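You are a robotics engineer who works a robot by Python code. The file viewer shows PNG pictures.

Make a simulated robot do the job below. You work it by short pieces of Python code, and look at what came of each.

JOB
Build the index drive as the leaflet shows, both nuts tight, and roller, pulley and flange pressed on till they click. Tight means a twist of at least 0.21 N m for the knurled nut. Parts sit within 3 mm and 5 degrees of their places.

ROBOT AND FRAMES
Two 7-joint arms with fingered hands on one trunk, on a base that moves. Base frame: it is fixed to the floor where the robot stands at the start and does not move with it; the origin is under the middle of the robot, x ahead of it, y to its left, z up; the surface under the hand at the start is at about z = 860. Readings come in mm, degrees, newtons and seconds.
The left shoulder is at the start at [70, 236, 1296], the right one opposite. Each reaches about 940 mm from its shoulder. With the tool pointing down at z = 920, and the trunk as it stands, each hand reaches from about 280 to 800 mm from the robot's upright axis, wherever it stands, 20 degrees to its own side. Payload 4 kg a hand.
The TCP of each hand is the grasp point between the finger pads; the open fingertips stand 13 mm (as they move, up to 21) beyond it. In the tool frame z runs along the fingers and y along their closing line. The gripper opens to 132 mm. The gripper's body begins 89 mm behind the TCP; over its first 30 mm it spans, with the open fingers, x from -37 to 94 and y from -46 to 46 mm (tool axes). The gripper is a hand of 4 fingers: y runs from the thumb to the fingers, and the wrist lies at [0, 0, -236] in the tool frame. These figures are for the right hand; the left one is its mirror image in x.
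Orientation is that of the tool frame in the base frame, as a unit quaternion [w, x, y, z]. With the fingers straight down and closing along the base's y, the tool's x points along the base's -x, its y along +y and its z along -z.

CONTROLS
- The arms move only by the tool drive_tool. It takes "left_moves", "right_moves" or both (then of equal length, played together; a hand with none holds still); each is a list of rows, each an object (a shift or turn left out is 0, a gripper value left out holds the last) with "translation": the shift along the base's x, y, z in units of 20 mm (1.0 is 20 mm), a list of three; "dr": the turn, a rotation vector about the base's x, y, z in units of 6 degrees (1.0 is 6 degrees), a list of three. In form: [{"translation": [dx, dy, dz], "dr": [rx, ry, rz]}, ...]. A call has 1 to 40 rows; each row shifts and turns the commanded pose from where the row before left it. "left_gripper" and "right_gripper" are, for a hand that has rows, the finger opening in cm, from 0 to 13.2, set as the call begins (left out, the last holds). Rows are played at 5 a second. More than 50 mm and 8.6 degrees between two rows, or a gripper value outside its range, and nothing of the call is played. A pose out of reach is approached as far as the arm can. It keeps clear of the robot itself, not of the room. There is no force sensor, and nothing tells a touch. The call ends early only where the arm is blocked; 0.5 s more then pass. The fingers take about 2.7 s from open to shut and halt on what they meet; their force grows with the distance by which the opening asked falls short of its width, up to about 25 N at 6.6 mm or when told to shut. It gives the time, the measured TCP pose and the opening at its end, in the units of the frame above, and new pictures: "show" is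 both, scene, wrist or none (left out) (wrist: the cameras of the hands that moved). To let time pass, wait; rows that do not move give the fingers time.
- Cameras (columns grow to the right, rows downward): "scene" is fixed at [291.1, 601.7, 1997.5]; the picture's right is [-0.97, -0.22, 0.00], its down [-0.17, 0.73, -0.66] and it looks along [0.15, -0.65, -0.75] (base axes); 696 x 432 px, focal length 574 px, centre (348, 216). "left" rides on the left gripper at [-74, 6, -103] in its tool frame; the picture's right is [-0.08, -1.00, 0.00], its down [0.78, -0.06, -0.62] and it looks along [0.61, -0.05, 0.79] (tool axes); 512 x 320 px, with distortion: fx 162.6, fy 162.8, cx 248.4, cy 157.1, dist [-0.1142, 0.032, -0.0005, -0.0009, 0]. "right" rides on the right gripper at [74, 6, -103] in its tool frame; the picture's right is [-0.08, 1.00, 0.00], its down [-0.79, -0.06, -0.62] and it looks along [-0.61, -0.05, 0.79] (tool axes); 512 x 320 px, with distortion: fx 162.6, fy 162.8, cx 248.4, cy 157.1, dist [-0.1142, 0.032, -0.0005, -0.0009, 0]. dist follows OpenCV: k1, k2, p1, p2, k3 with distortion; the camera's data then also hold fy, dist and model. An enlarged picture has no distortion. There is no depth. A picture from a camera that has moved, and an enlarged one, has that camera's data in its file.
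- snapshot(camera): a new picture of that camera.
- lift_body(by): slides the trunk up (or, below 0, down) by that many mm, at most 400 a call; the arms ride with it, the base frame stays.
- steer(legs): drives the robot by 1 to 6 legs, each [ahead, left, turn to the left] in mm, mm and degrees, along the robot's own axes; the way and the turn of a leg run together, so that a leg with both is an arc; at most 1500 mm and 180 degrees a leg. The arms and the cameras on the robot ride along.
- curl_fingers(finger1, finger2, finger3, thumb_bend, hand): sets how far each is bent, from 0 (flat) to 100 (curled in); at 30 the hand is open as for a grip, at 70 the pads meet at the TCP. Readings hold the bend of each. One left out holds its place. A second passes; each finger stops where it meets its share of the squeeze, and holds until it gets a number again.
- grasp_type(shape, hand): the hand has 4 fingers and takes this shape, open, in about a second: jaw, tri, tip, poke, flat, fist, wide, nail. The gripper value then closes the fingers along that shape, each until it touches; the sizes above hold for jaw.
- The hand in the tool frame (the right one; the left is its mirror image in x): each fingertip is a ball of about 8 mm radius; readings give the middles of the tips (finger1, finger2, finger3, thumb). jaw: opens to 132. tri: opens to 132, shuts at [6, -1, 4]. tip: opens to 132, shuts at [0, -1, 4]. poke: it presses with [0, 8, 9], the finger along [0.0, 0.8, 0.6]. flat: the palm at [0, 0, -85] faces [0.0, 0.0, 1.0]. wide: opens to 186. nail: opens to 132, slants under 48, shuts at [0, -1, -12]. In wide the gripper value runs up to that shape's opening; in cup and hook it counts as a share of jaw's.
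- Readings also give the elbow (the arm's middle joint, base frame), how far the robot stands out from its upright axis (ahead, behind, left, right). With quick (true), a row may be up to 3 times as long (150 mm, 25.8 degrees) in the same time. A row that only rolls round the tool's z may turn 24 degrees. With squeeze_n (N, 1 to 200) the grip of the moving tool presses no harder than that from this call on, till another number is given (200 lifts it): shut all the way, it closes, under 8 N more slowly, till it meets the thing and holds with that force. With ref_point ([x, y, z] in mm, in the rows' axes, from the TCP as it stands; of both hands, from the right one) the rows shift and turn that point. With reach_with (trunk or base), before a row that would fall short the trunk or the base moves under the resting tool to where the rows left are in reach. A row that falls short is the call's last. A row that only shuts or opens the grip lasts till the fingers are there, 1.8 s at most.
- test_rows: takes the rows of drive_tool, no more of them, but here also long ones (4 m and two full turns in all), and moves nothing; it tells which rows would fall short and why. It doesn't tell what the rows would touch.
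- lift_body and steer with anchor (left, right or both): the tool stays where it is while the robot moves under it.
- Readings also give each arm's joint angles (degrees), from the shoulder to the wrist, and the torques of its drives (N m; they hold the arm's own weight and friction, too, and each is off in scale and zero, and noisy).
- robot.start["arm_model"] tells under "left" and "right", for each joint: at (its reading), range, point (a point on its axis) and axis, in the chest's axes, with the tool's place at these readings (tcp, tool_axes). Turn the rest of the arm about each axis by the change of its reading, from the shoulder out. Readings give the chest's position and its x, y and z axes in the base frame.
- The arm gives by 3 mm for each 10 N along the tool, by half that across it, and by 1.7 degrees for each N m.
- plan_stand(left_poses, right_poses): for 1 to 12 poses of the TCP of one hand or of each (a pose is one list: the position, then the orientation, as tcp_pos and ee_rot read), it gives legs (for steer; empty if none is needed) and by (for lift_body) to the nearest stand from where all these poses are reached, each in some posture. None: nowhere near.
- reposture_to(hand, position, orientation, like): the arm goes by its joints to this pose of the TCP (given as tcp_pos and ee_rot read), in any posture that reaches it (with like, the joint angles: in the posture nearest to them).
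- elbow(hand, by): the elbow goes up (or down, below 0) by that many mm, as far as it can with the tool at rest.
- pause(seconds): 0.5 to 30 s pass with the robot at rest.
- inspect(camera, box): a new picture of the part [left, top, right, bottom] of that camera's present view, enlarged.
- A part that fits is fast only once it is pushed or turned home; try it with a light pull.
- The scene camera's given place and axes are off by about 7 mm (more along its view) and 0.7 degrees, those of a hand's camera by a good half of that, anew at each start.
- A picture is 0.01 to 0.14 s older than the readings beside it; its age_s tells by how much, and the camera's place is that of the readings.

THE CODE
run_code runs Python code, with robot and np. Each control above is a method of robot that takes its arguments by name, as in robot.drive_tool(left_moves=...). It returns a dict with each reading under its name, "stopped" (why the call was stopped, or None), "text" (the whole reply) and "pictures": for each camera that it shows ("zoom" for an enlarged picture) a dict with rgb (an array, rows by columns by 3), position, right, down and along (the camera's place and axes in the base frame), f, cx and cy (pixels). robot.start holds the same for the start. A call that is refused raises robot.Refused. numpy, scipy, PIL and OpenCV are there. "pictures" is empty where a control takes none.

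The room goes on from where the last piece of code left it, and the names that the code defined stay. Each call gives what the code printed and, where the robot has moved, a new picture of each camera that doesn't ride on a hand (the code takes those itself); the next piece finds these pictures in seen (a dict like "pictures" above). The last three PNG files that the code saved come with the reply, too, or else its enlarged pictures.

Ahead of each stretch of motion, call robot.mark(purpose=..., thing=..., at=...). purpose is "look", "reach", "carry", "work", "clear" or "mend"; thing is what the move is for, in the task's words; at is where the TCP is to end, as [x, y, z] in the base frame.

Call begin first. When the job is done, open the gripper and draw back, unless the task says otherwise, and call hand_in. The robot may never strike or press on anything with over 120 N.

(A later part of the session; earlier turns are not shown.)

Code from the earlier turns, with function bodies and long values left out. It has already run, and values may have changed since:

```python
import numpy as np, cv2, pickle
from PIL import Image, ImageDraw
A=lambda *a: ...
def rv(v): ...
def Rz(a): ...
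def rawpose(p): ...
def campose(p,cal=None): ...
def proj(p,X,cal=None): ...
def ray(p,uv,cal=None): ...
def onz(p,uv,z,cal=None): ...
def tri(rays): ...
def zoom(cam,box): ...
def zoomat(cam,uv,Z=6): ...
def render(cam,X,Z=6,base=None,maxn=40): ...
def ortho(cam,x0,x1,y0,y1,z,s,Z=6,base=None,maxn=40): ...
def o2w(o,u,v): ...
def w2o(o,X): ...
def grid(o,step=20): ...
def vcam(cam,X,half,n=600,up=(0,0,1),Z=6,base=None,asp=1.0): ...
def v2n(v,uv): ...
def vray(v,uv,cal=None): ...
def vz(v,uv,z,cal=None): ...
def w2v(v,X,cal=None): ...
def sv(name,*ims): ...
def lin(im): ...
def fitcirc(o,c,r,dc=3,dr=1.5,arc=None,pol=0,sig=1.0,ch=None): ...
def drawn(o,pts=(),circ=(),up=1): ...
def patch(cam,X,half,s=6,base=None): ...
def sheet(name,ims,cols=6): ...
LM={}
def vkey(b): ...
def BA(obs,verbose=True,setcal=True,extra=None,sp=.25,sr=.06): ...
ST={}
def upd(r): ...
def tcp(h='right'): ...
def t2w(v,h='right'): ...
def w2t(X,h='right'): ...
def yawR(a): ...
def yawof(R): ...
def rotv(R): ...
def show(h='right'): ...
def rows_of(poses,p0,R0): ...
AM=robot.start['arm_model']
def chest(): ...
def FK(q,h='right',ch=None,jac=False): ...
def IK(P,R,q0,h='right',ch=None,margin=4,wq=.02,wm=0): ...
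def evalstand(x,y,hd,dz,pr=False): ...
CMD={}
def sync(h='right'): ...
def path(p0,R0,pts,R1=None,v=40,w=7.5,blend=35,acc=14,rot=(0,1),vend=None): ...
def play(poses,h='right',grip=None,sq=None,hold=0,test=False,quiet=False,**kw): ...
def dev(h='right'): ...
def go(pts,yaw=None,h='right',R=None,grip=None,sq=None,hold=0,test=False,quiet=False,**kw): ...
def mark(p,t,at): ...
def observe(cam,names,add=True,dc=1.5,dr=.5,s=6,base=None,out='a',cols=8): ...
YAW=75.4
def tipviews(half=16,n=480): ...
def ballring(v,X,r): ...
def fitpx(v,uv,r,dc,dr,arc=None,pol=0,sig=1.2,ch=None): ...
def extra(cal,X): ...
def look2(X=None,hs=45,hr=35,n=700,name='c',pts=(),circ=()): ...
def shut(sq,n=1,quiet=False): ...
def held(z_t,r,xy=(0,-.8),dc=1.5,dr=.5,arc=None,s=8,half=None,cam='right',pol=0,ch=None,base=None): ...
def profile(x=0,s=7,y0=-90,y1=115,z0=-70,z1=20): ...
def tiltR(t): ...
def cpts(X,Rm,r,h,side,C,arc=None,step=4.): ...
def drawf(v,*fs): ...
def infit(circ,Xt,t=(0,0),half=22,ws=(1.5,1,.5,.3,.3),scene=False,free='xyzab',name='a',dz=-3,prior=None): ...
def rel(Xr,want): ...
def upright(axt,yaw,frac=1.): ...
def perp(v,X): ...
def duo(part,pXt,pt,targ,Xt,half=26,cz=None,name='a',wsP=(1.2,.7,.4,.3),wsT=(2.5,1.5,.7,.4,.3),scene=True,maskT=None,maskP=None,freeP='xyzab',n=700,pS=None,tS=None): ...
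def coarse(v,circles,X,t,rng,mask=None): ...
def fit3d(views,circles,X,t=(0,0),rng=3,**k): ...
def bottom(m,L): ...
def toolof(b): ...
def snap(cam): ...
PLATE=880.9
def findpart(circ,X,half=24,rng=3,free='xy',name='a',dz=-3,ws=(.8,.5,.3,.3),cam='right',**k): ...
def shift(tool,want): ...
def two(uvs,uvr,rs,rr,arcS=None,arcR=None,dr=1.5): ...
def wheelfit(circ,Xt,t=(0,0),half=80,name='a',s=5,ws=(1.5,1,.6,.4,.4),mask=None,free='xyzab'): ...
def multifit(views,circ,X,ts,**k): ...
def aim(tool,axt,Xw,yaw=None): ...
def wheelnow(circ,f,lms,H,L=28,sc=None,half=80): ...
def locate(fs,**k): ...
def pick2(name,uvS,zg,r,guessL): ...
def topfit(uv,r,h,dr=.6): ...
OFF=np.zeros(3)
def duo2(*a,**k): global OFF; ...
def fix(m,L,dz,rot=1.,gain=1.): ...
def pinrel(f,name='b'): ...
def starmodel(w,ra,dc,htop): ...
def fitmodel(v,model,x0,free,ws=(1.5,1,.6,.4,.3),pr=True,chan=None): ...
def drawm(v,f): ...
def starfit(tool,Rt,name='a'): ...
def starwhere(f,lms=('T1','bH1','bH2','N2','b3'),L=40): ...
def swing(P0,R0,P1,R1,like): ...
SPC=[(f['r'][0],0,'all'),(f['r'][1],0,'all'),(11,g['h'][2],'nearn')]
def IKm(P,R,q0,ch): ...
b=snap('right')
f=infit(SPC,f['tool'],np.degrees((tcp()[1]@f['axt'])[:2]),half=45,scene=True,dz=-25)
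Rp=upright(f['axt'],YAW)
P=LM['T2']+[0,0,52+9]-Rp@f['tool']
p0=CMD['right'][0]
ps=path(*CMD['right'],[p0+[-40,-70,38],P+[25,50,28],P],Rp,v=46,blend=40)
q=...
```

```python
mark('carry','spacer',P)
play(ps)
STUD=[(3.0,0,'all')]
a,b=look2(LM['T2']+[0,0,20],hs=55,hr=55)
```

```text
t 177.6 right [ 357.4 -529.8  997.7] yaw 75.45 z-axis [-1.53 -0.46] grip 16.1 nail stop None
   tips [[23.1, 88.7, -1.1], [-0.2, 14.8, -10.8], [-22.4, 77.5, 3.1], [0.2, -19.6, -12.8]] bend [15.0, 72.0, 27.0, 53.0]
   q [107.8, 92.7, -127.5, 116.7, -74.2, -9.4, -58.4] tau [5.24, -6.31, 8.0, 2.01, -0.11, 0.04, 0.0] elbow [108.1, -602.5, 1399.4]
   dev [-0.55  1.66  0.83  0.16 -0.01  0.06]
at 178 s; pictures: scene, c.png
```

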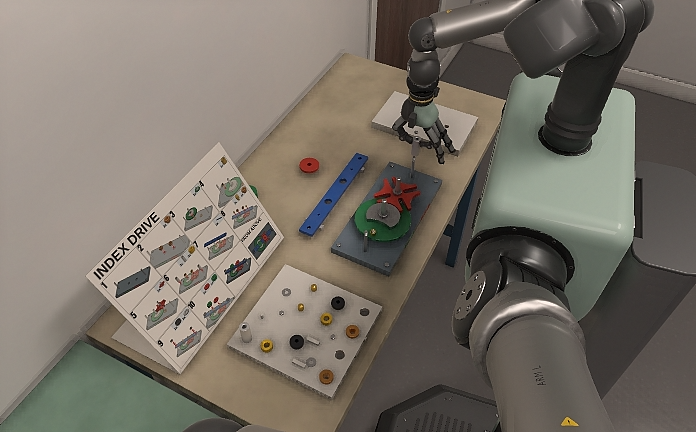

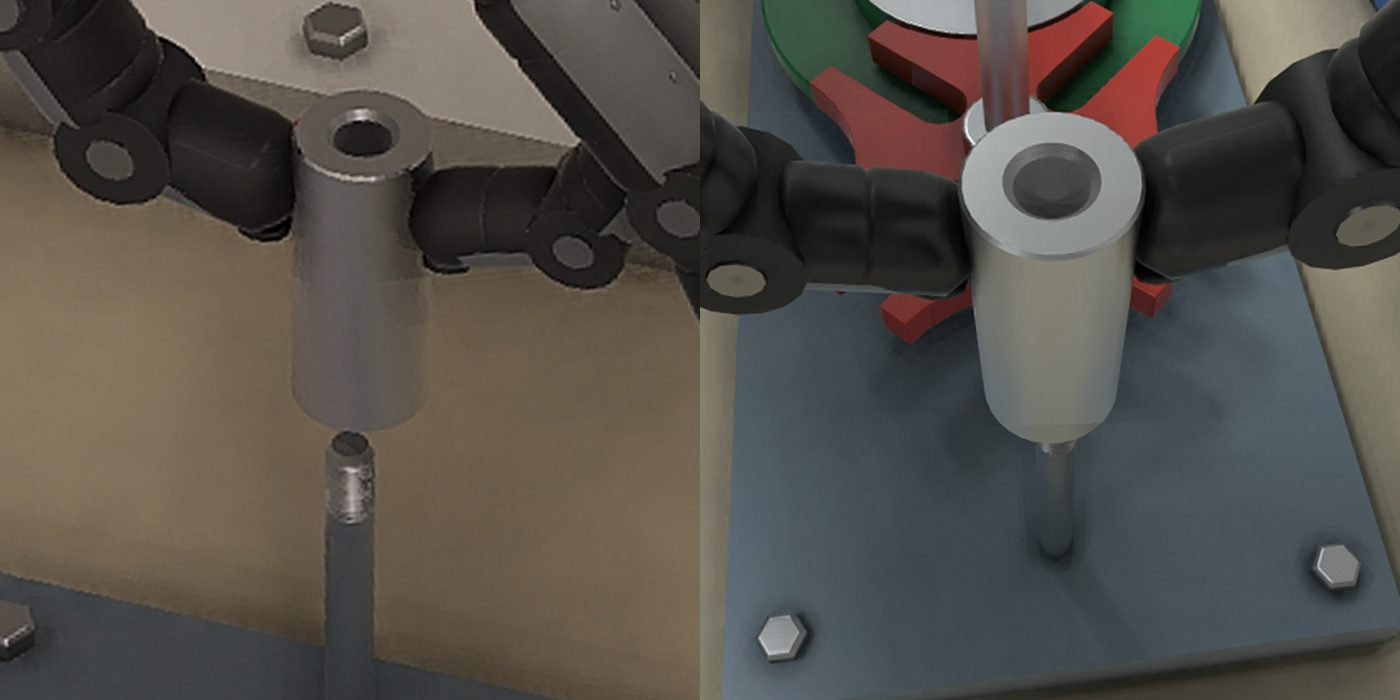

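```python
STH=[(4.0,PLATE-956.5,'near')]; STS=[(3.0,0,'all')]
def sduo(T,f,cz=965,half=62):
    return duo2(SPC,f['tool'],f['axt'],STH,T,half=half,cz=cz,tS=STS,n=1000)
m=sduo(LM['T2'],f); print('bottom',bottom(m,52))
```

```text
hand part  fit [ 358.79 -533.88 1018.95] lean [-0.12 -0.72] r [ 5.84 10.64 11.  ] h [  0.     0.   -51.99] q 0.050 n 200
 hand targetfit [ 360.58 -532.24  957.56] lean [0. 0.] r [4.] h [-75.6] q 0.028 n 35
 scene targ fit [ 359.09 -532.48  956.53] lean [0. 0.] r [3.] h [0.] q 0.080 n 90
 scene part fit [ 357.41 -536.55 1017.92] lean [-0.12 -0.72] r [ 5.84 10.64 11.  ] h [  0.     0.   -51.99] q 0.099 n 168
 D hand [-1.79 -1.65 61.39] scene [-1.68 -4.07 61.39] both [-1.96 -2.58 62.59] lean [-0.12 -0.72] tool [  1.76  -1.17 -21.06] true-cmd [-1.89 -0.81 -0.  ]
bottom [-1.85 -1.93 10.6 ]
at 178 s; pictures: a.png
```

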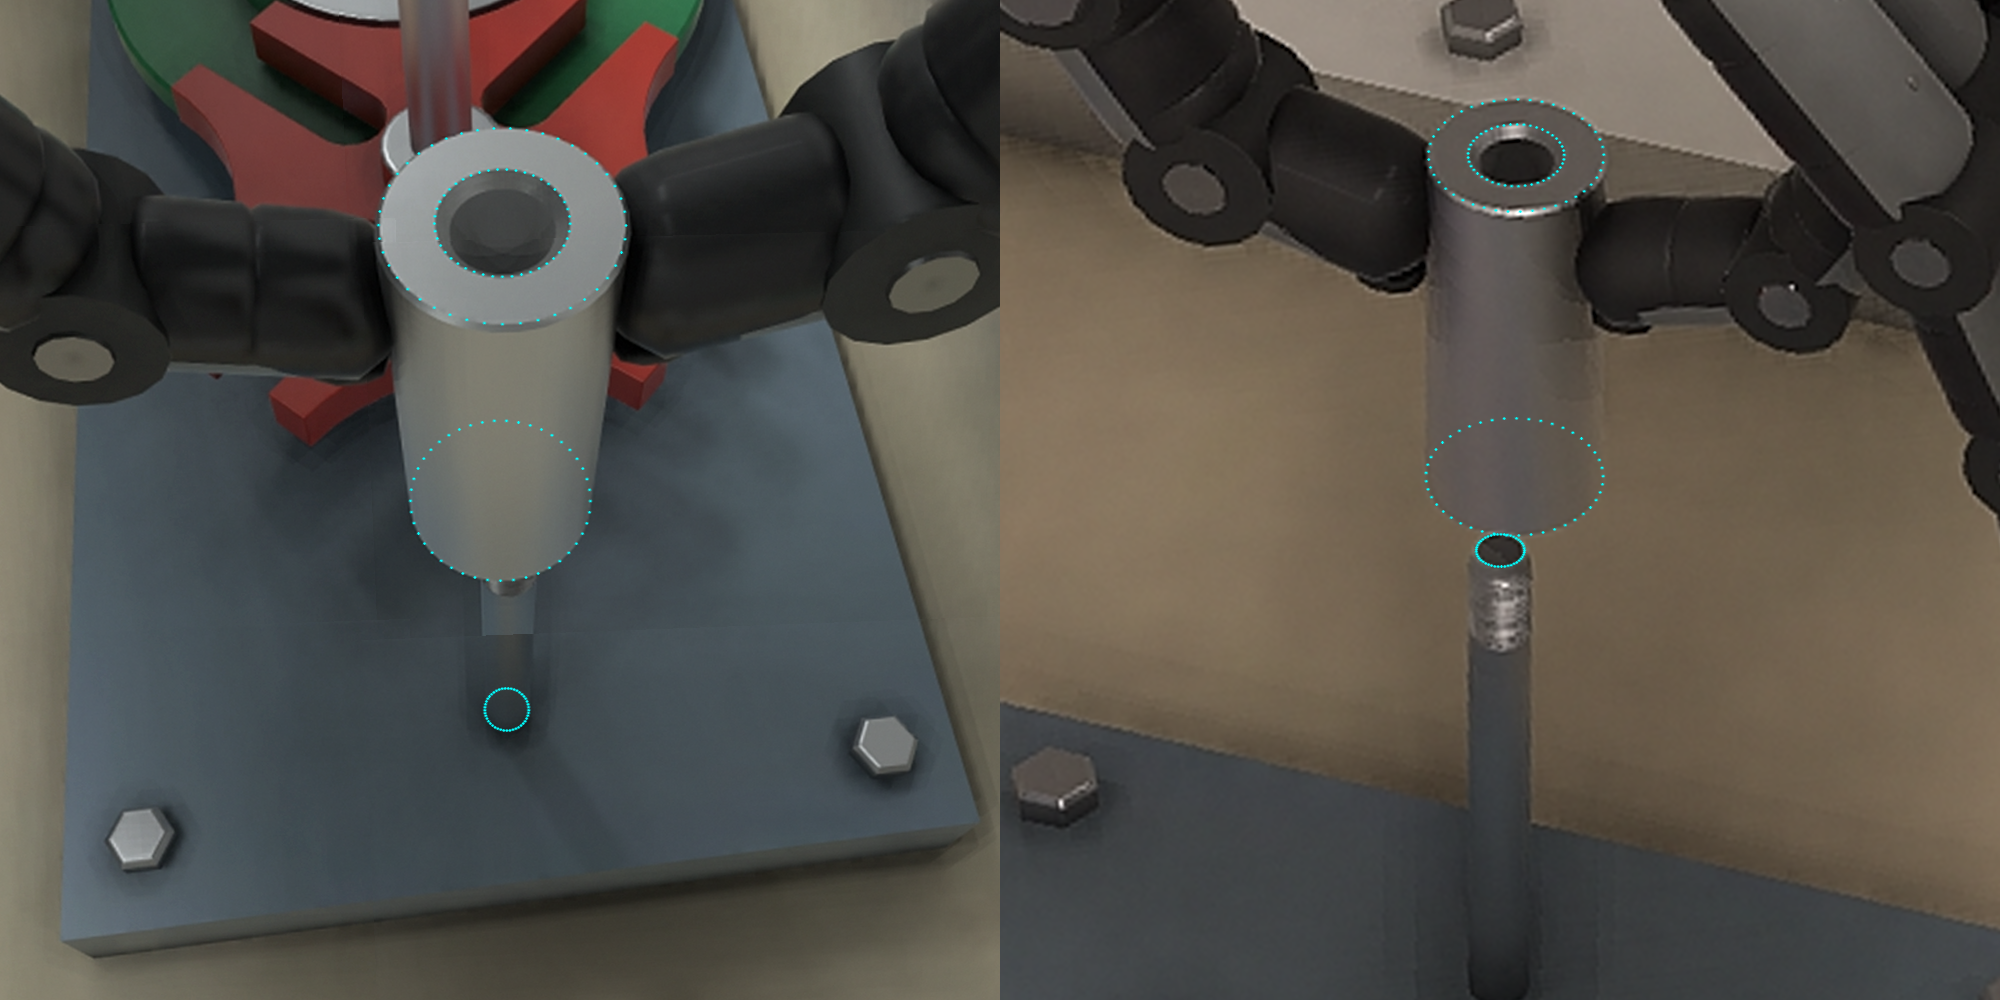

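```python
p,R=fix(m,52,-7.5)
mark('carry','spacer',p+[0,0,-78])
go(p,R=R,v=5,acc=5,hold=1)
m=sduo(LM['T2'],m); print('bottom',bottom(m,52))
```

```text
t 178.5 right [ 358.6 -528.   989.8] yaw 75.35 z-axis [-1.4  -1.37] grip 15.7 nail stop None
   tips [[23.1, 88.7, -1.1], [-0.2, 14.8, -10.8], [-22.4, 77.5, 3.1], [0.2, -19.6, -12.8]] bend [15.0, 72.0, 27.0, 53.0]
   q [106.7, 91.3, -128.3, 116.9, -72.4, -10.8, -57.1] tau [5.55, -6.09, 7.49, 1.63, -0.13, -0.14, -0.02] elbow [113.2, -599.7, 1398.0]
   dev [-1.27  1.15  0.44 -0.04 -0.26 -0.02]
 hand part  fit [ 361.02 -529.89 1011.69] lean [0.63 0.19] r [ 5.84 10.64 11.  ] h [  0.     0.   -51.99] q 0.033 n 201
 hand targetfit [ 360.23 -531.42  958.07] lean [0. 0.] r [4.] h [-75.6] q 0.048 n 37
 scene targ fit [ 356.66 -528.25  956.53] lean [0. 0.] r [3.] h [0.] q 0.059 n 32
 scene part fit [ 359.76 -526.31 1010.16] lean [0.63 0.19] r [ 5.84 10.64 11.  ] h [  0.     0.   -51.99] q 0.115 n 95
 D hand [ 0.79  1.54 53.63] scene [ 3.09  1.94 53.63] both [ 2.05  1.88 53.22] lean [0.63 0.19] tool [  1.57  -1.62 -20.8 ] true-cmd [-1.65 -0.37  0.  ]
bottom [1.48 1.7  1.22]
at 179 s; pictures: scene, a.png
```

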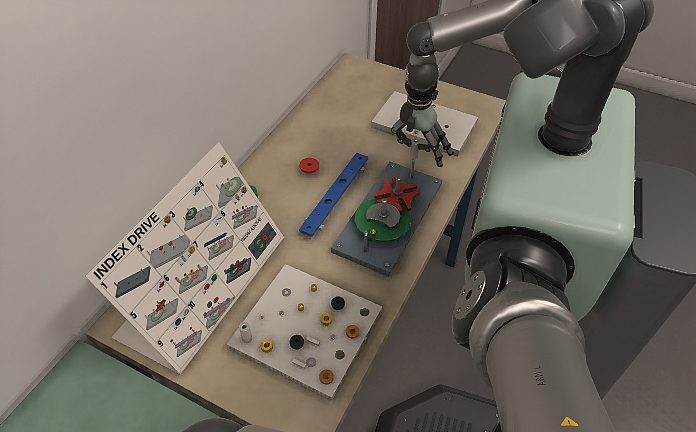

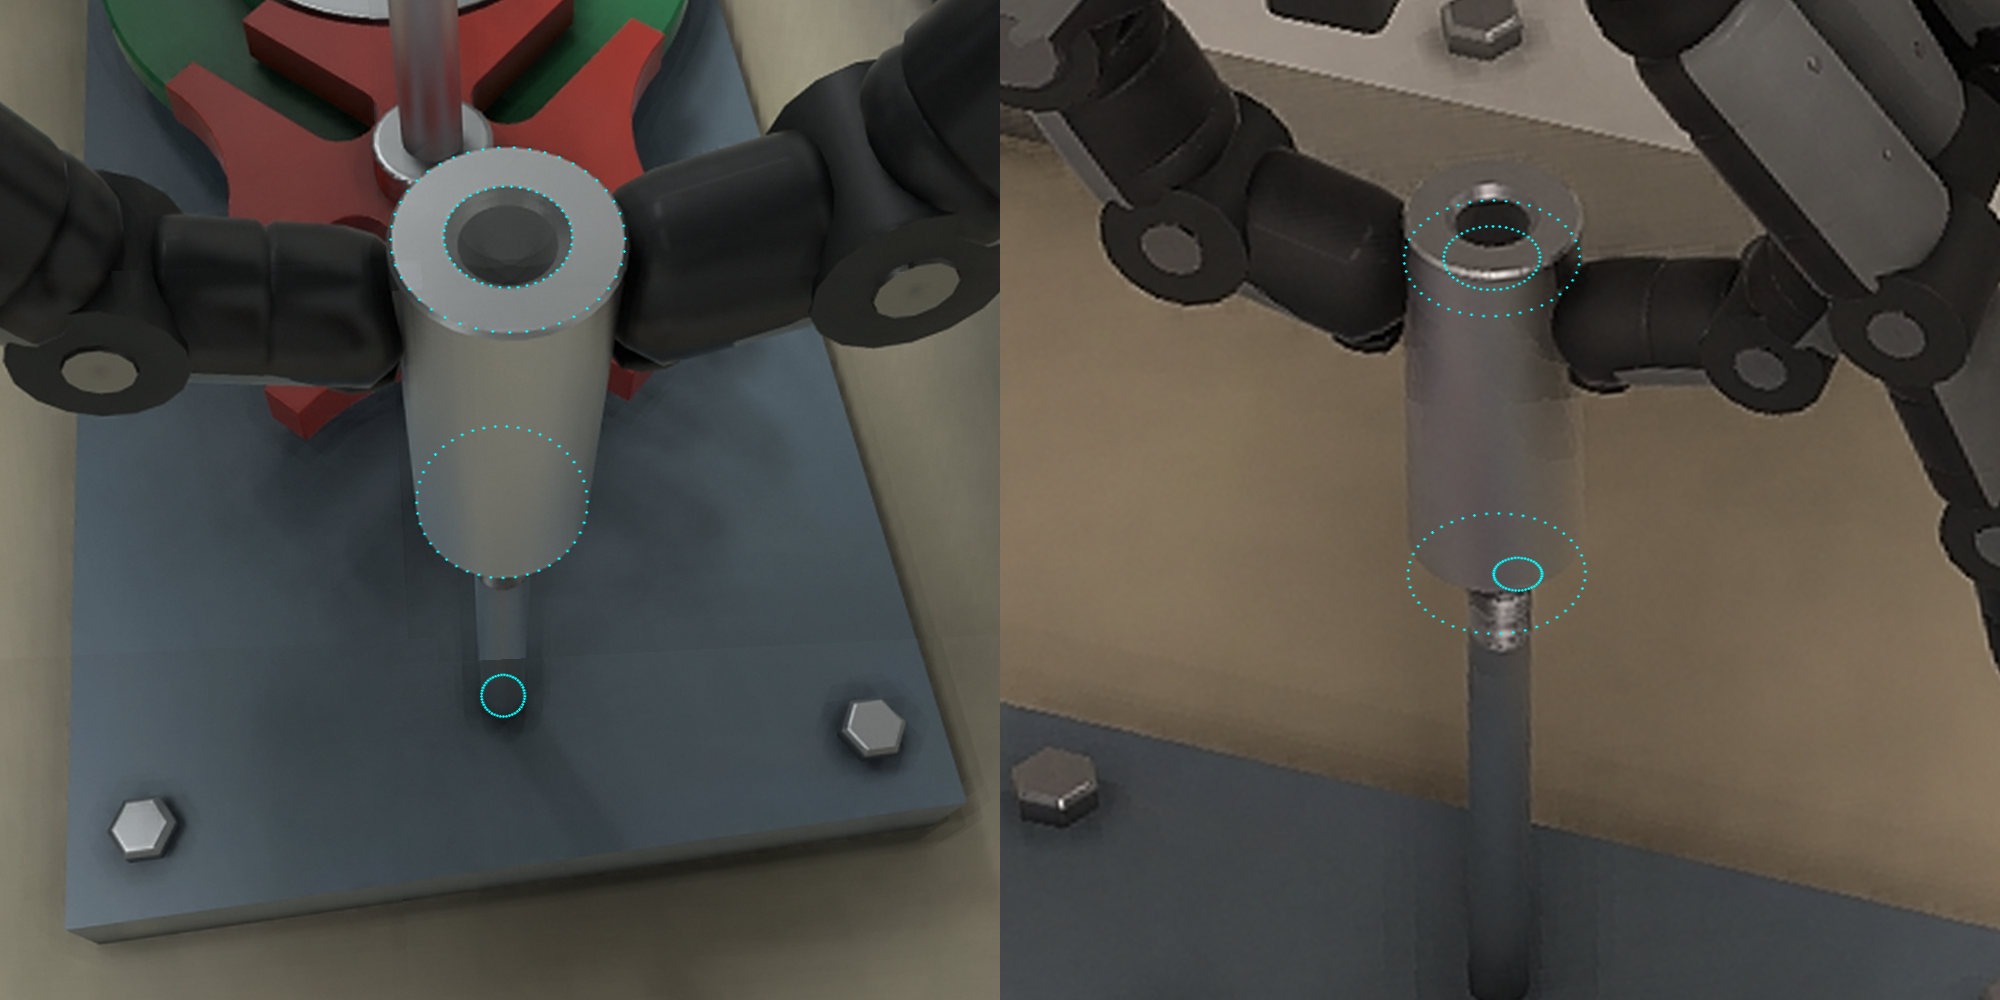

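```python
def duoF(part,tool,axt,targ,Xt,half=62,cz=965,n=1000,pS=None,name='a',freeP='xyzab',rngS=2.5,wsT=(2.5,1.5,.7,.4,.3)):
    """as duo2, for a fixed target whose place in the scene camera is known"""
    b=snap('right'); R=tcp()[1]; X=t2w(tool); t=np.degrees((R@axt)[:2]); Xt=A(Xt); c=A(Xt[0],Xt[1],cz)
    vh=vcam('right',c,half,n,base=b)
    print(' hand part  ',end=''); fp=fit3d([vh],part,X,t,free=freeP)
    print(' hand target',end=''); ft=fit3d([vh],targ,Xt+tcp()[0]-CMD['right'][0],free='xy',ws=wsT)
    D1=fp['X']-ft['X']; vs=vcam('scene',c,half,n)
    print(' scene part ',end=''); gp=fit3d([vs],pS or part,Xt+D1,fp['t'],free='xy',rng=rngS)
    D2=gp['X']-Xt; P1,P2=perp(vh,fp['X']),perp(vs,gp['X']); D=np.linalg.solve(P1+P2+1e-3*np.eye(3),P1@D1+P2@D2+1e-3*D1)
    out=dict(tool=w2t(fp['X']),axt=fp['ax']@R,fp=fp,ft=ft,D=D,Dh=D1,Ds=D2,ax=fp['ax'],vh=vh,vs=vs)
    print(' D hand',D1,'scene',D2,'both',D,'lean',np.degrees(fp['ax'][:2]),'tool',out['tool'])
    sv(name,drawf(vh,fp,ft),drawf(vs,gp)); return out
m=duoF(SPC,m['tool'],m['axt'],STH,LM['T2']); print('bottom',bottom(m,52))
```

```text
hand part  fit [ 361.02 -529.88 1011.69] lean [0.63 0.2 ] r [ 5.84 10.64 11.  ] h [  0.     0.   -51.99] q 0.044 n 202
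 hand targetfit [ 360.22 -531.41  958.07] lean [0. 0.] r [4.] h [-75.6] q 0.056 n 38
 scene part fit [ 360.12 -534.24 1010.15] lean [0.63 0.2 ] r [ 5.84 10.64 11.  ] h [  0.     0.   -51.99] q 0.112 n 151
 D hand [ 0.8   1.52 53.62] scene [ 0.98 -1.75 53.62] both [ 0.58  0.28 55.28] lean [0.63 0.2 ] tool [  1.56  -1.63 -20.8 ]
bottom [0.   0.1  3.29]
at 179 s; pictures: a.png
```

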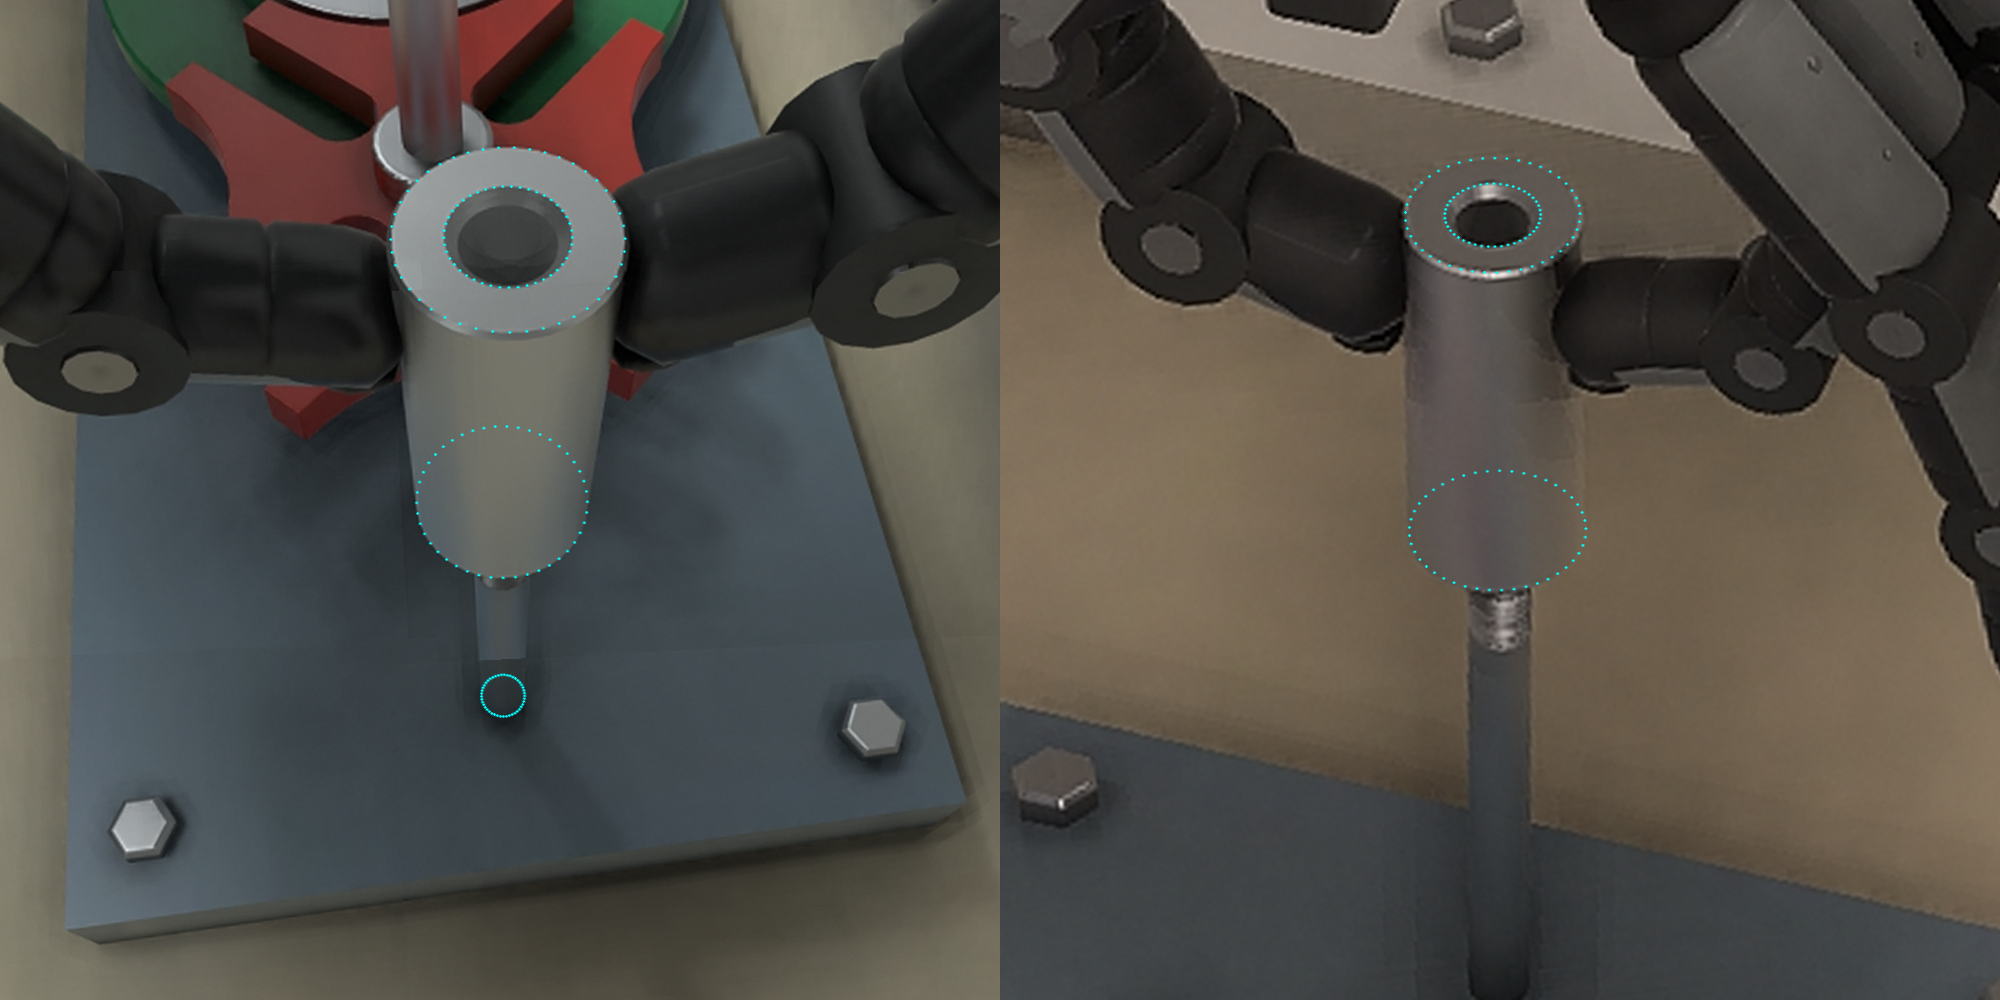

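```python
p0=CMD['right'][0].copy(); d0=dev()
mark('carry','spacer',p0+[0,0,-78])
go(p0+[0,0,-20],v=5,acc=3)
d=dev()
if d[2]-d0[2]<1.8:
    go(p0+[-0.3,0,-77.5],v=14,acc=7,hold=1)
f=infit(SPC,m['tool'],(0,0),half=45,scene=True,dz=-20)
```

```text
t 180.0 right [ 360.2 -529.   968.3] yaw 75.44 z-axis [-1.56 -1.35] grip 15.7 nail stop None
   tips [[23.1, 88.7, -1.1], [-0.2, 14.8, -10.8], [-22.4, 77.5, 3.1], [0.2, -19.6, -12.8]] bend [15.0, 72.0, 27.0, 53.0]
   q [103.8, 89.5, -130.0, 115.0, -67.8, -11.5, -57.9] tau [5.88, -5.05, 7.5, 1.76, -0.13, -0.08, -0.06] elbow [124.4, -606.6, 1402.1]
   dev [ 0.33  0.15 -1.06 -0.02 -0.1   0.07]
t 181.7 right [ 358.2 -528.6  911.2] yaw 75.44 z-axis [-1.65 -1.42] grip 15.6 nail stop None
   tips [[23.1, 88.7, -1.1], [-0.2, 14.8, -10.8], [-22.4, 77.5, 3.1], [0.2, -19.6, -12.8]] bend [15.0, 72.0, 27.0, 53.0]
   q [88.0, 84.1, -125.6, 109.4, -55.9, -12.8, -59.6] tau [7.49, -0.53, 7.13, 2.71, 0.32, 0.23, -0.1] elbow [151.1, -601.8, 1392.0]
   dev [-1.37  0.55 -0.66 -0.09 -0.01  0.07]
fit [ 360.34 -529.84  933.19] lean [0.62 0.34] r [ 5.84 10.64 11.  ] h [  0.     0.   -51.99] q 0.030 n 189
   in tool [  1.84  -1.59 -20.63] lean in tool [1.19 0.85]
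at 182 s; pictures: scene, a.png
```

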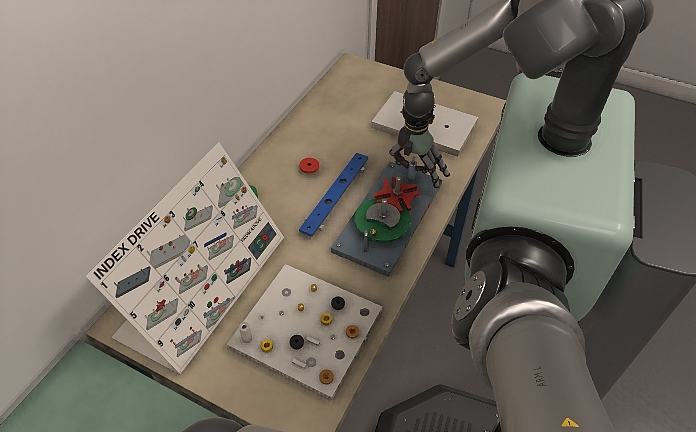

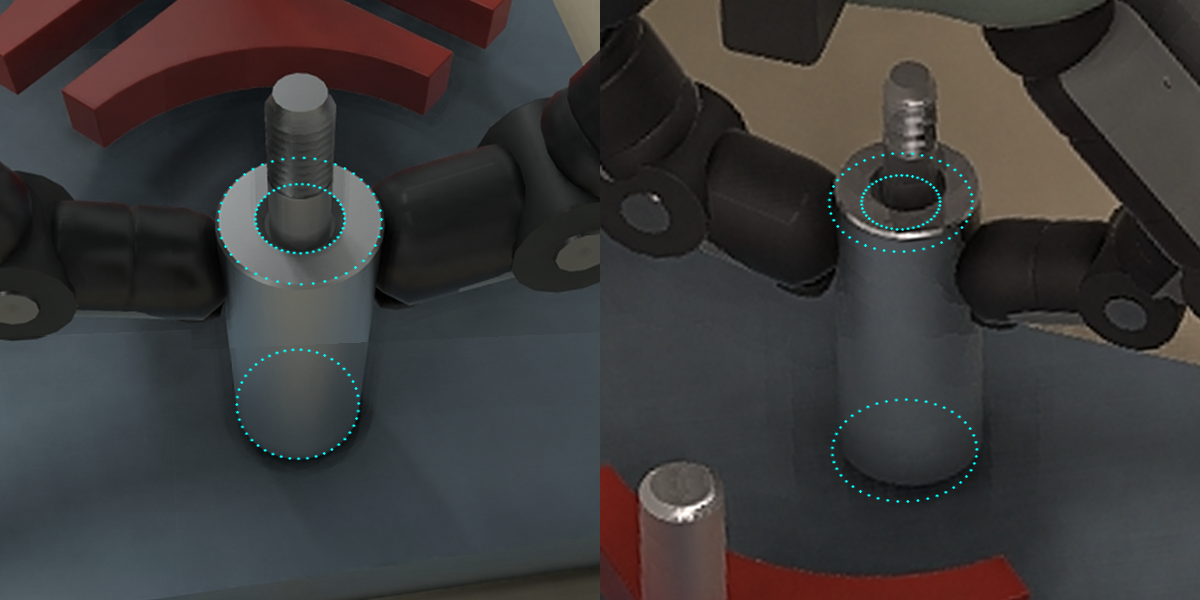

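```python
p0=CMD['right'][0].copy()
mark('clear','spacer',p0+[0,0,85])
play([],grip=38,hold=3,quiet=True)
H=A(637.7,38.8,947)
ps=path(*CMD['right'],[p0+[0,0,88],H+[-30,-60,50],H],yawR(YAW),v=46,blend=[30,50])
r=play(ps,test=True)
q=A(ST['right_joint angles'])
for p,R in ps[:8]: print(p.round())
```

```text
19 every row is in reach
right fingertips at the last pose, as now bent (base frame): [[531.0, 43.0, 959.0], [611.0, 46.0, 958.0], [544.0, 87.0, 959.0], [665.0, 31.0, 960.0]]
[ 360. -529.  919.]
[ 360. -529.  940.]
[ 360. -529.  975.]
[ 374. -500. 1000.]
[ 394. -459.  999.]
[ 414. -418.  999.]
[ 434. -377.  999.]
[ 454. -335.  999.]
at 184 s; pictures: scene
```

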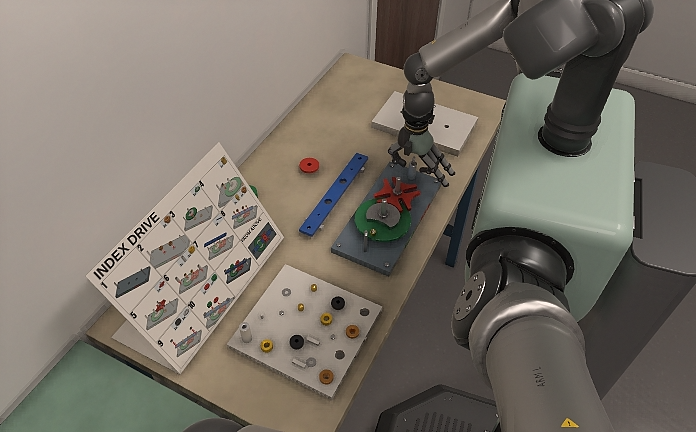

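```python
mark('reach','spacer',[637.7,38.8,907])
play(ps,hold=1)
g=findpart(SPC,LM['SP2'],half=45,rng=5,free='xyz',dz=-20)
```

```text
t 188.5 right [636.2  38.4 945.9] yaw 75.14 z-axis [ 0.03 -0.41] grip 38.7 nail stop None
   tips [[23.1, 101.8, -11.9], [0.1, 26.6, -10.8], [-23.1, 102.4, -11.8], [-0.4, -29.2, -13.0]] bend [1.0, 63.0, 1.0, 44.0]
   q [84.4, -15.8, -117.0, 51.6, -66.4, 10.8, -10.2] tau [19.93, -1.72, 6.3, -1.42, -0.01, 0.06, -0.09] elbow [466.5, -168.3, 1365.2]
   dev [-1.5  -0.4  -1.1  -0.41 -0.03 -0.26]
fit [637.32  42.77 926.58] lean [0. 0.] r [ 5.84 10.64 11.  ] h [  0.     0.   -51.99] q 0.031 n 204
   in tool [-4.47 -0.01 21.32] tcp [636.17  38.56 947.92] cmd [637.7  38.8 947. ]
at 189 s; pictures: scene, a.png
```

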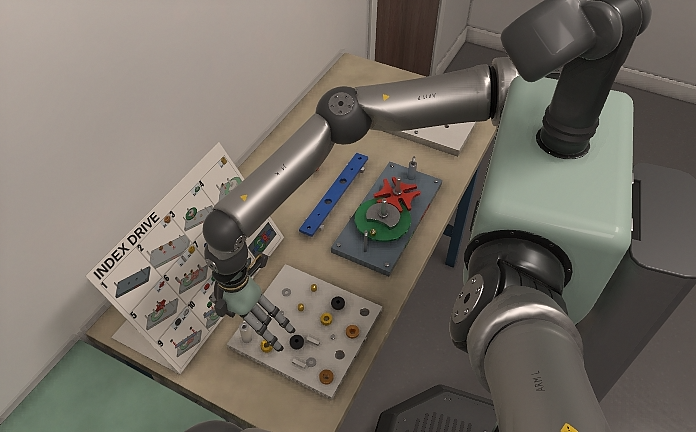

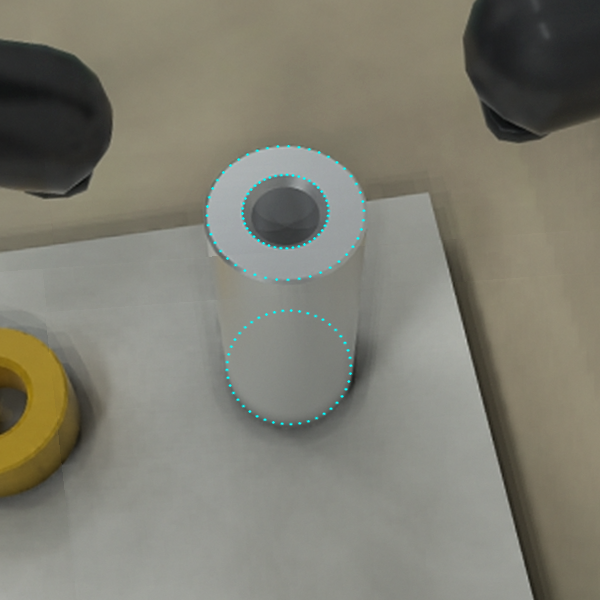

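```python
d=shift(g['tool'],(0,-.8)); p=CMD['right'][0]+d
go([p+[0,0,-15],A(p[0],p[1],907)],v=14,acc=8,blend=8,hold=1)
g=findpart(SPC,g['X'],half=45,rng=3,free='xyz',dz=-20)
if abs(g['tool'][0])<1.6 and abs(g['tool'][1]+.8)<2:
    shut(12,3)
    p=CMD['right'][0].copy()
    mark('carry','spacer',LM['T1']+[0,0,40])
    go(p+[0,0,30],v=10,acc=3)
    f=infit(SPC,g['tool'],(0,0),half=45,scene=False,dz=-25)
```

```text
t 189.8 right [637.4  42.8 905.5] yaw 75.14 z-axis [-0.04 -0.32] grip 38.7 nail stop None
   tips [[23.1, 101.8, -11.9], [0.1, 26.6, -10.8], [-23.1, 102.4, -11.8], [-0.4, -29.2, -13.0]] bend [1.0, 63.0, 1.0, 44.0]
   q [79.2, -19.6, -120.9, 42.8, -63.6, 12.0, -13.1] tau [19.58, -3.26, 5.6, -1.11, -0.01, -0.13, 0.06] elbow [451.5, -145.5, 1338.9]
   dev [-0.67 -0.52 -1.5  -0.32  0.04 -0.26]
fit [637.91  41.57 927.59] lean [0. 0.] r [ 5.84 10.64 11.  ] h [  0.     0.   -51.99] q 0.031 n 205
   in tool [  0.96  -0.72 -19.79] tcp [637.43  42.58 907.8 ] cmd [638.07  43.32 907.  ]
t 192.1 right [637.2  42.6 905.6] yaw 75.14 z-axis [-0.04 -0.32] grip 16.2 nail stop None
   tips [[23.2, 88.2, -0.6], [-1.3, 13.9, -10.8], [-23.4, 84.3, -0.1], [0.1, -18.6, -13.5]] bend [17.0, 72.0, 20.0, 53.0]
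   q [79.2, -19.6, -120.8, 42.9, -63.6, 11.9, -13.1] tau [20.15, -3.66, 5.1, -1.82, 0.05, -0.27, -0.06] elbow [454.5, -146.9, 1336.1]
   dev [-0.87 -0.72 -1.4  -0.32  0.04 -0.26]
t 193.8 right [637.5  42.4 937.3] yaw 75.14 z-axis [ 0.05 -0.25] grip 16.1 nail stop None
   tips [[22.5, 76.7, 3.8], [-1.3, 13.9, -10.8], [-23.2, 76.3, 2.9], [0.1, -18.6, -13.5]] bend [27.0, 72.0, 27.0, 53.0]
   q [82.9, -17.3, -117.6, 48.7, -66.0, 10.9, -11.2] tau [19.99, -2.48, 5.91, -1.25, -0.11, 0.1, -0.11] elbow [461.2, -155.1, 1356.5]
   dev [-0.57 -0.92  0.3  -0.25 -0.05 -0.26]
fit [636.81  41.46 958.84] lean [-1.72 -0.77] r [ 5.84 10.64 11.  ] h [  0.     0.   -51.99] q 0.030 n 201
   in tool [  1.87  -1.56 -20.08] lean in tool [1.46 1.45]
at 194 s; pictures: scene, a.png
```

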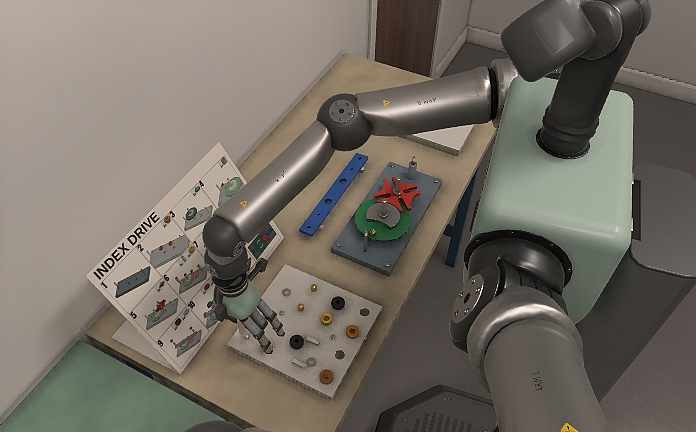

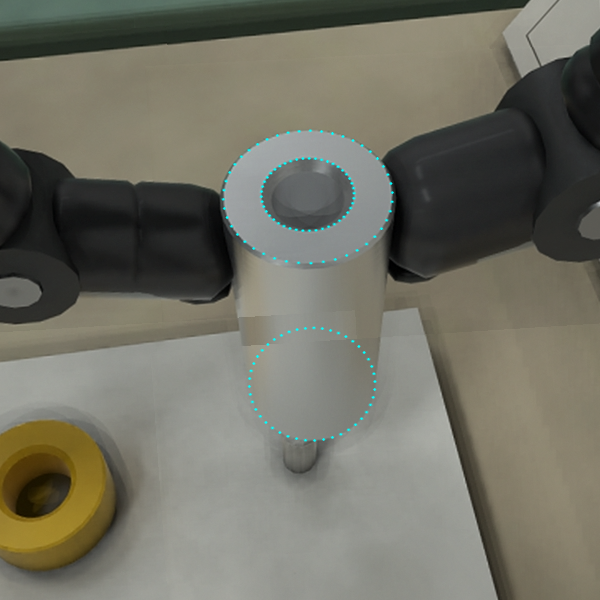

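```python
Rp=upright(f['axt'],YAW)
P=LM['T1']+[0,0,52+9]-Rp@f['tool']+[1,1,0]
p0=CMD['right'][0]
ps=path(*CMD['right'],[p0+[-15,-20,55],P+[35,50,18],P],Rp,v=44,blend=[35,30])
r=play(ps,test=True)
if 'every row' in r['text']:
    mark('carry','spacer',P)
    play(ps,hold=1)
    m=duoF(SPC,f['tool'],f['axt'],STH,LM['T1']); print('bottom',bottom(m,52))
```

```text
12 every row is in reach
right fingertips at the last pose, as now bent (base frame): [[351.0, -252.0, 996.0], [417.0, -245.0, 1009.0], [363.0, -208.0, 996.0], [450.0, -254.0, 1010.0]]
t 196.7 right [ 431.8 -250.7  999.5] yaw 75.44 z-axis [-1.84 -0.99] grip 15.6 nail stop None
   tips [[22.5, 76.7, 3.8], [0.3, 13.8, -11.5], [-23.2, 76.3, 2.9], [0.1, -18.6, -13.5]] bend [27.0, 72.0, 27.0, 53.0]
   q [95.7, 42.5, -119.3, 127.7, -68.3, -10.4, 0.4] tau [14.36, -2.26, 7.51, 1.34, -0.2, 0.07, 0.04] elbow [379.5, -499.0, 1425.8]
   dev [-0.67 -1.19  2.04  0.06  0.07  0.06]
 hand part  fit [ 432.01 -253.16 1018.29] lean [-0.14 -0.28] r [ 5.84 10.64 11.  ] h [  0.     0.   -51.99] q 0.029 n 201
 hand targetfit [ 431.89 -253.76  957.71] lean [0. 0.] r [4.] h [-75.6] q 0.026 n 36
 scene part fit [ 433.28 -251.49 1017.11] lean [-0.14 -0.28] r [ 5.84 10.64 11.  ] h [  0.     0.   -51.99] q 0.121 n 116
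 D hand [ 0.13  0.6  60.58] scene [ 0.15  0.86 60.58] both [ 0.18  0.72 60.42] lean [-0.14 -0.28] tool [  1.96  -1.8  -19.67]
bottom [0.3  0.98 8.42]
at 197 s; pictures: scene, a.png
```

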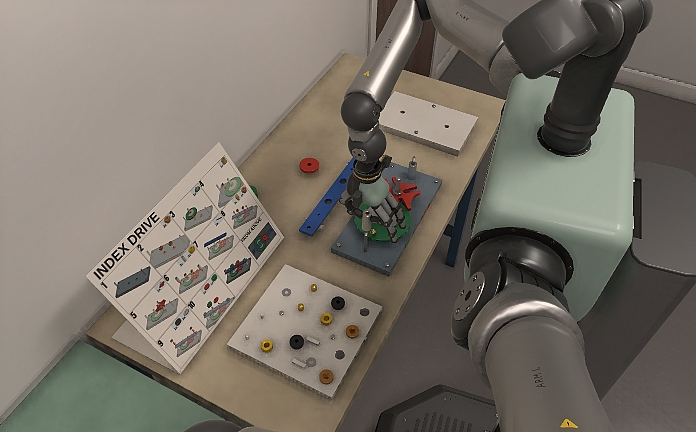

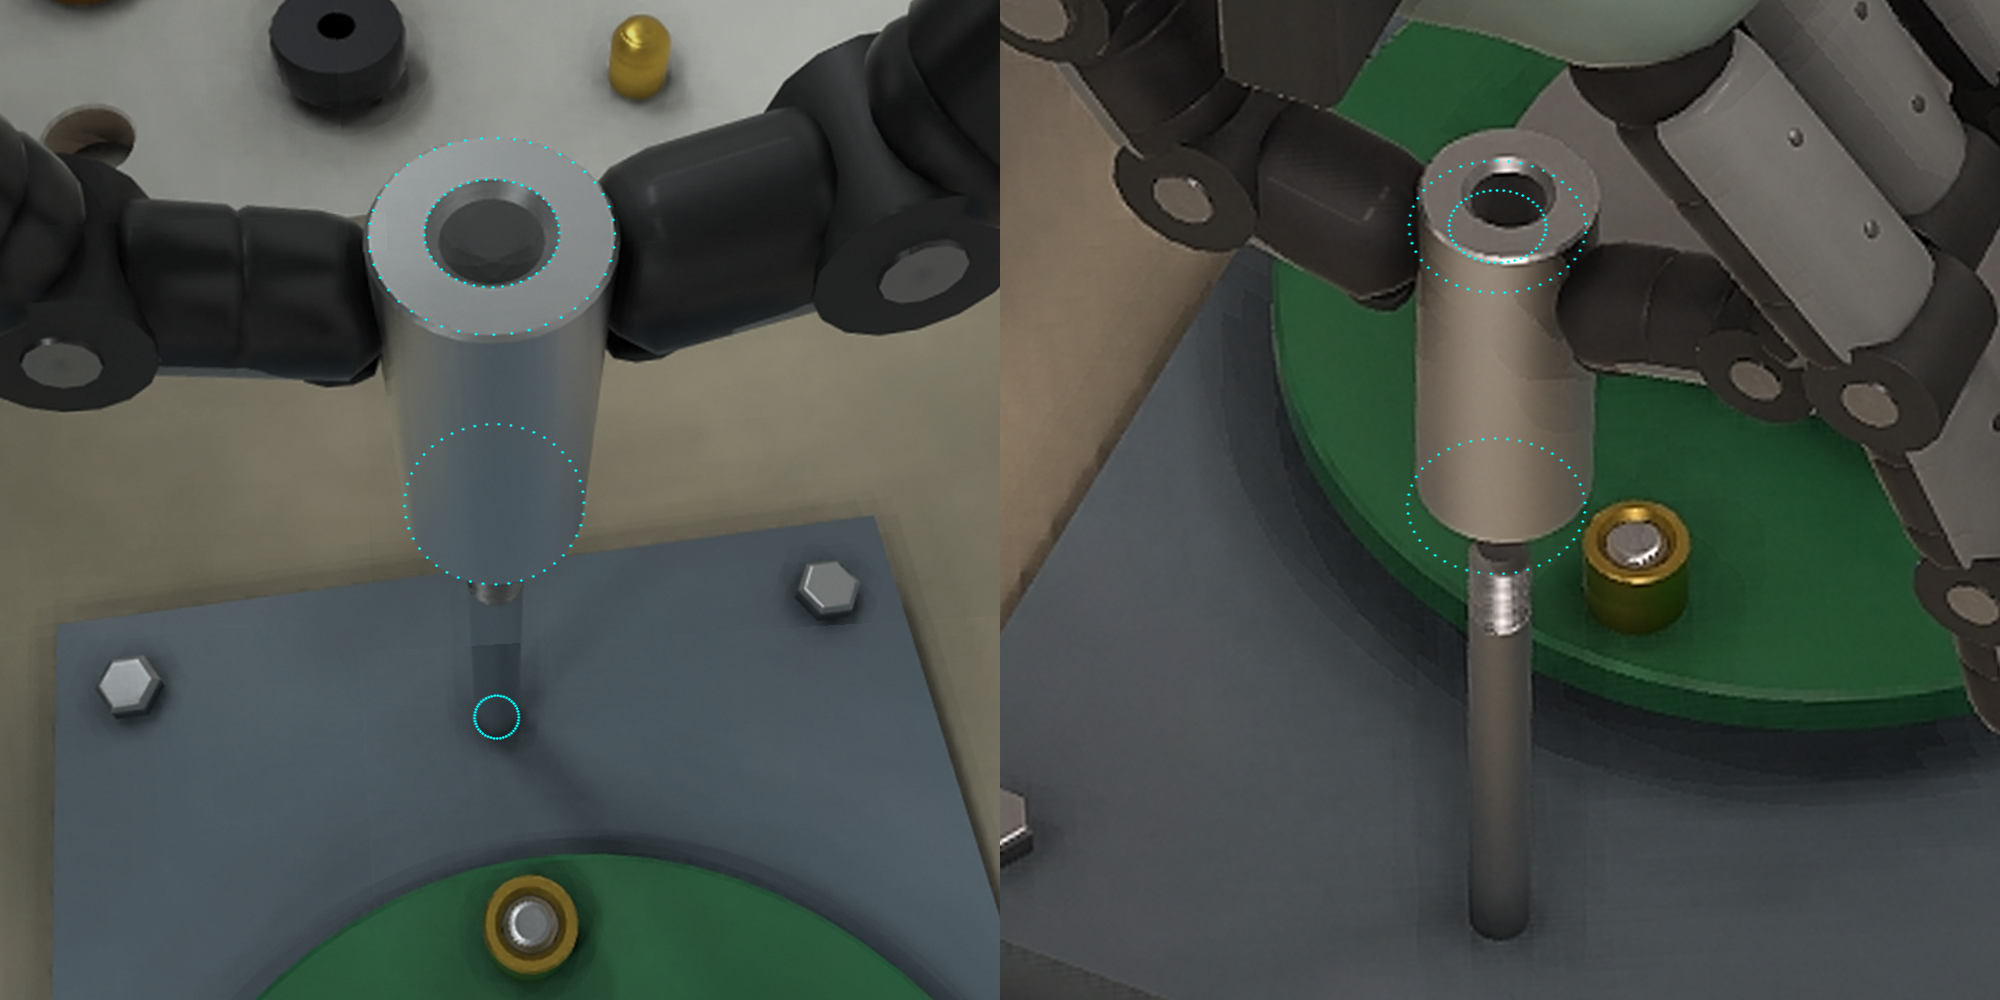

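```python
duoF.__defaults__=(62,965,1000,None,'a','xyzab',6,(2.5,1.5,.7,.4,.3))
m=duoF(SPC,f['tool'],f['axt'],STH,LM['T1']); print('bottom',bottom(m,52))
```

```text
hand part  fit [ 432.01 -253.18 1018.32] lean [-0.13 -0.29] r [ 5.84 10.64 11.  ] h [  0.     0.   -51.99] q 0.026 n 199
 hand targetfit [ 431.89 -253.76  957.71] lean [0. 0.] r [4.] h [-75.6] q 0.025 n 36
 scene part fit [ 432.82 -257.18 1017.15] lean [-0.13 -0.29] r [ 5.84 10.64 11.  ] h [  0.     0.   -51.99] q 0.099 n 155
 D hand [ 0.12  0.58 60.61] scene [-0.31 -4.84 60.61] both [-0.84 -1.89 63.94] lean [-0.13 -0.29] tool [  1.98  -1.79 -19.7 ]
bottom [-0.72 -1.63 11.94]
at 197 s; pictures: a.png
```

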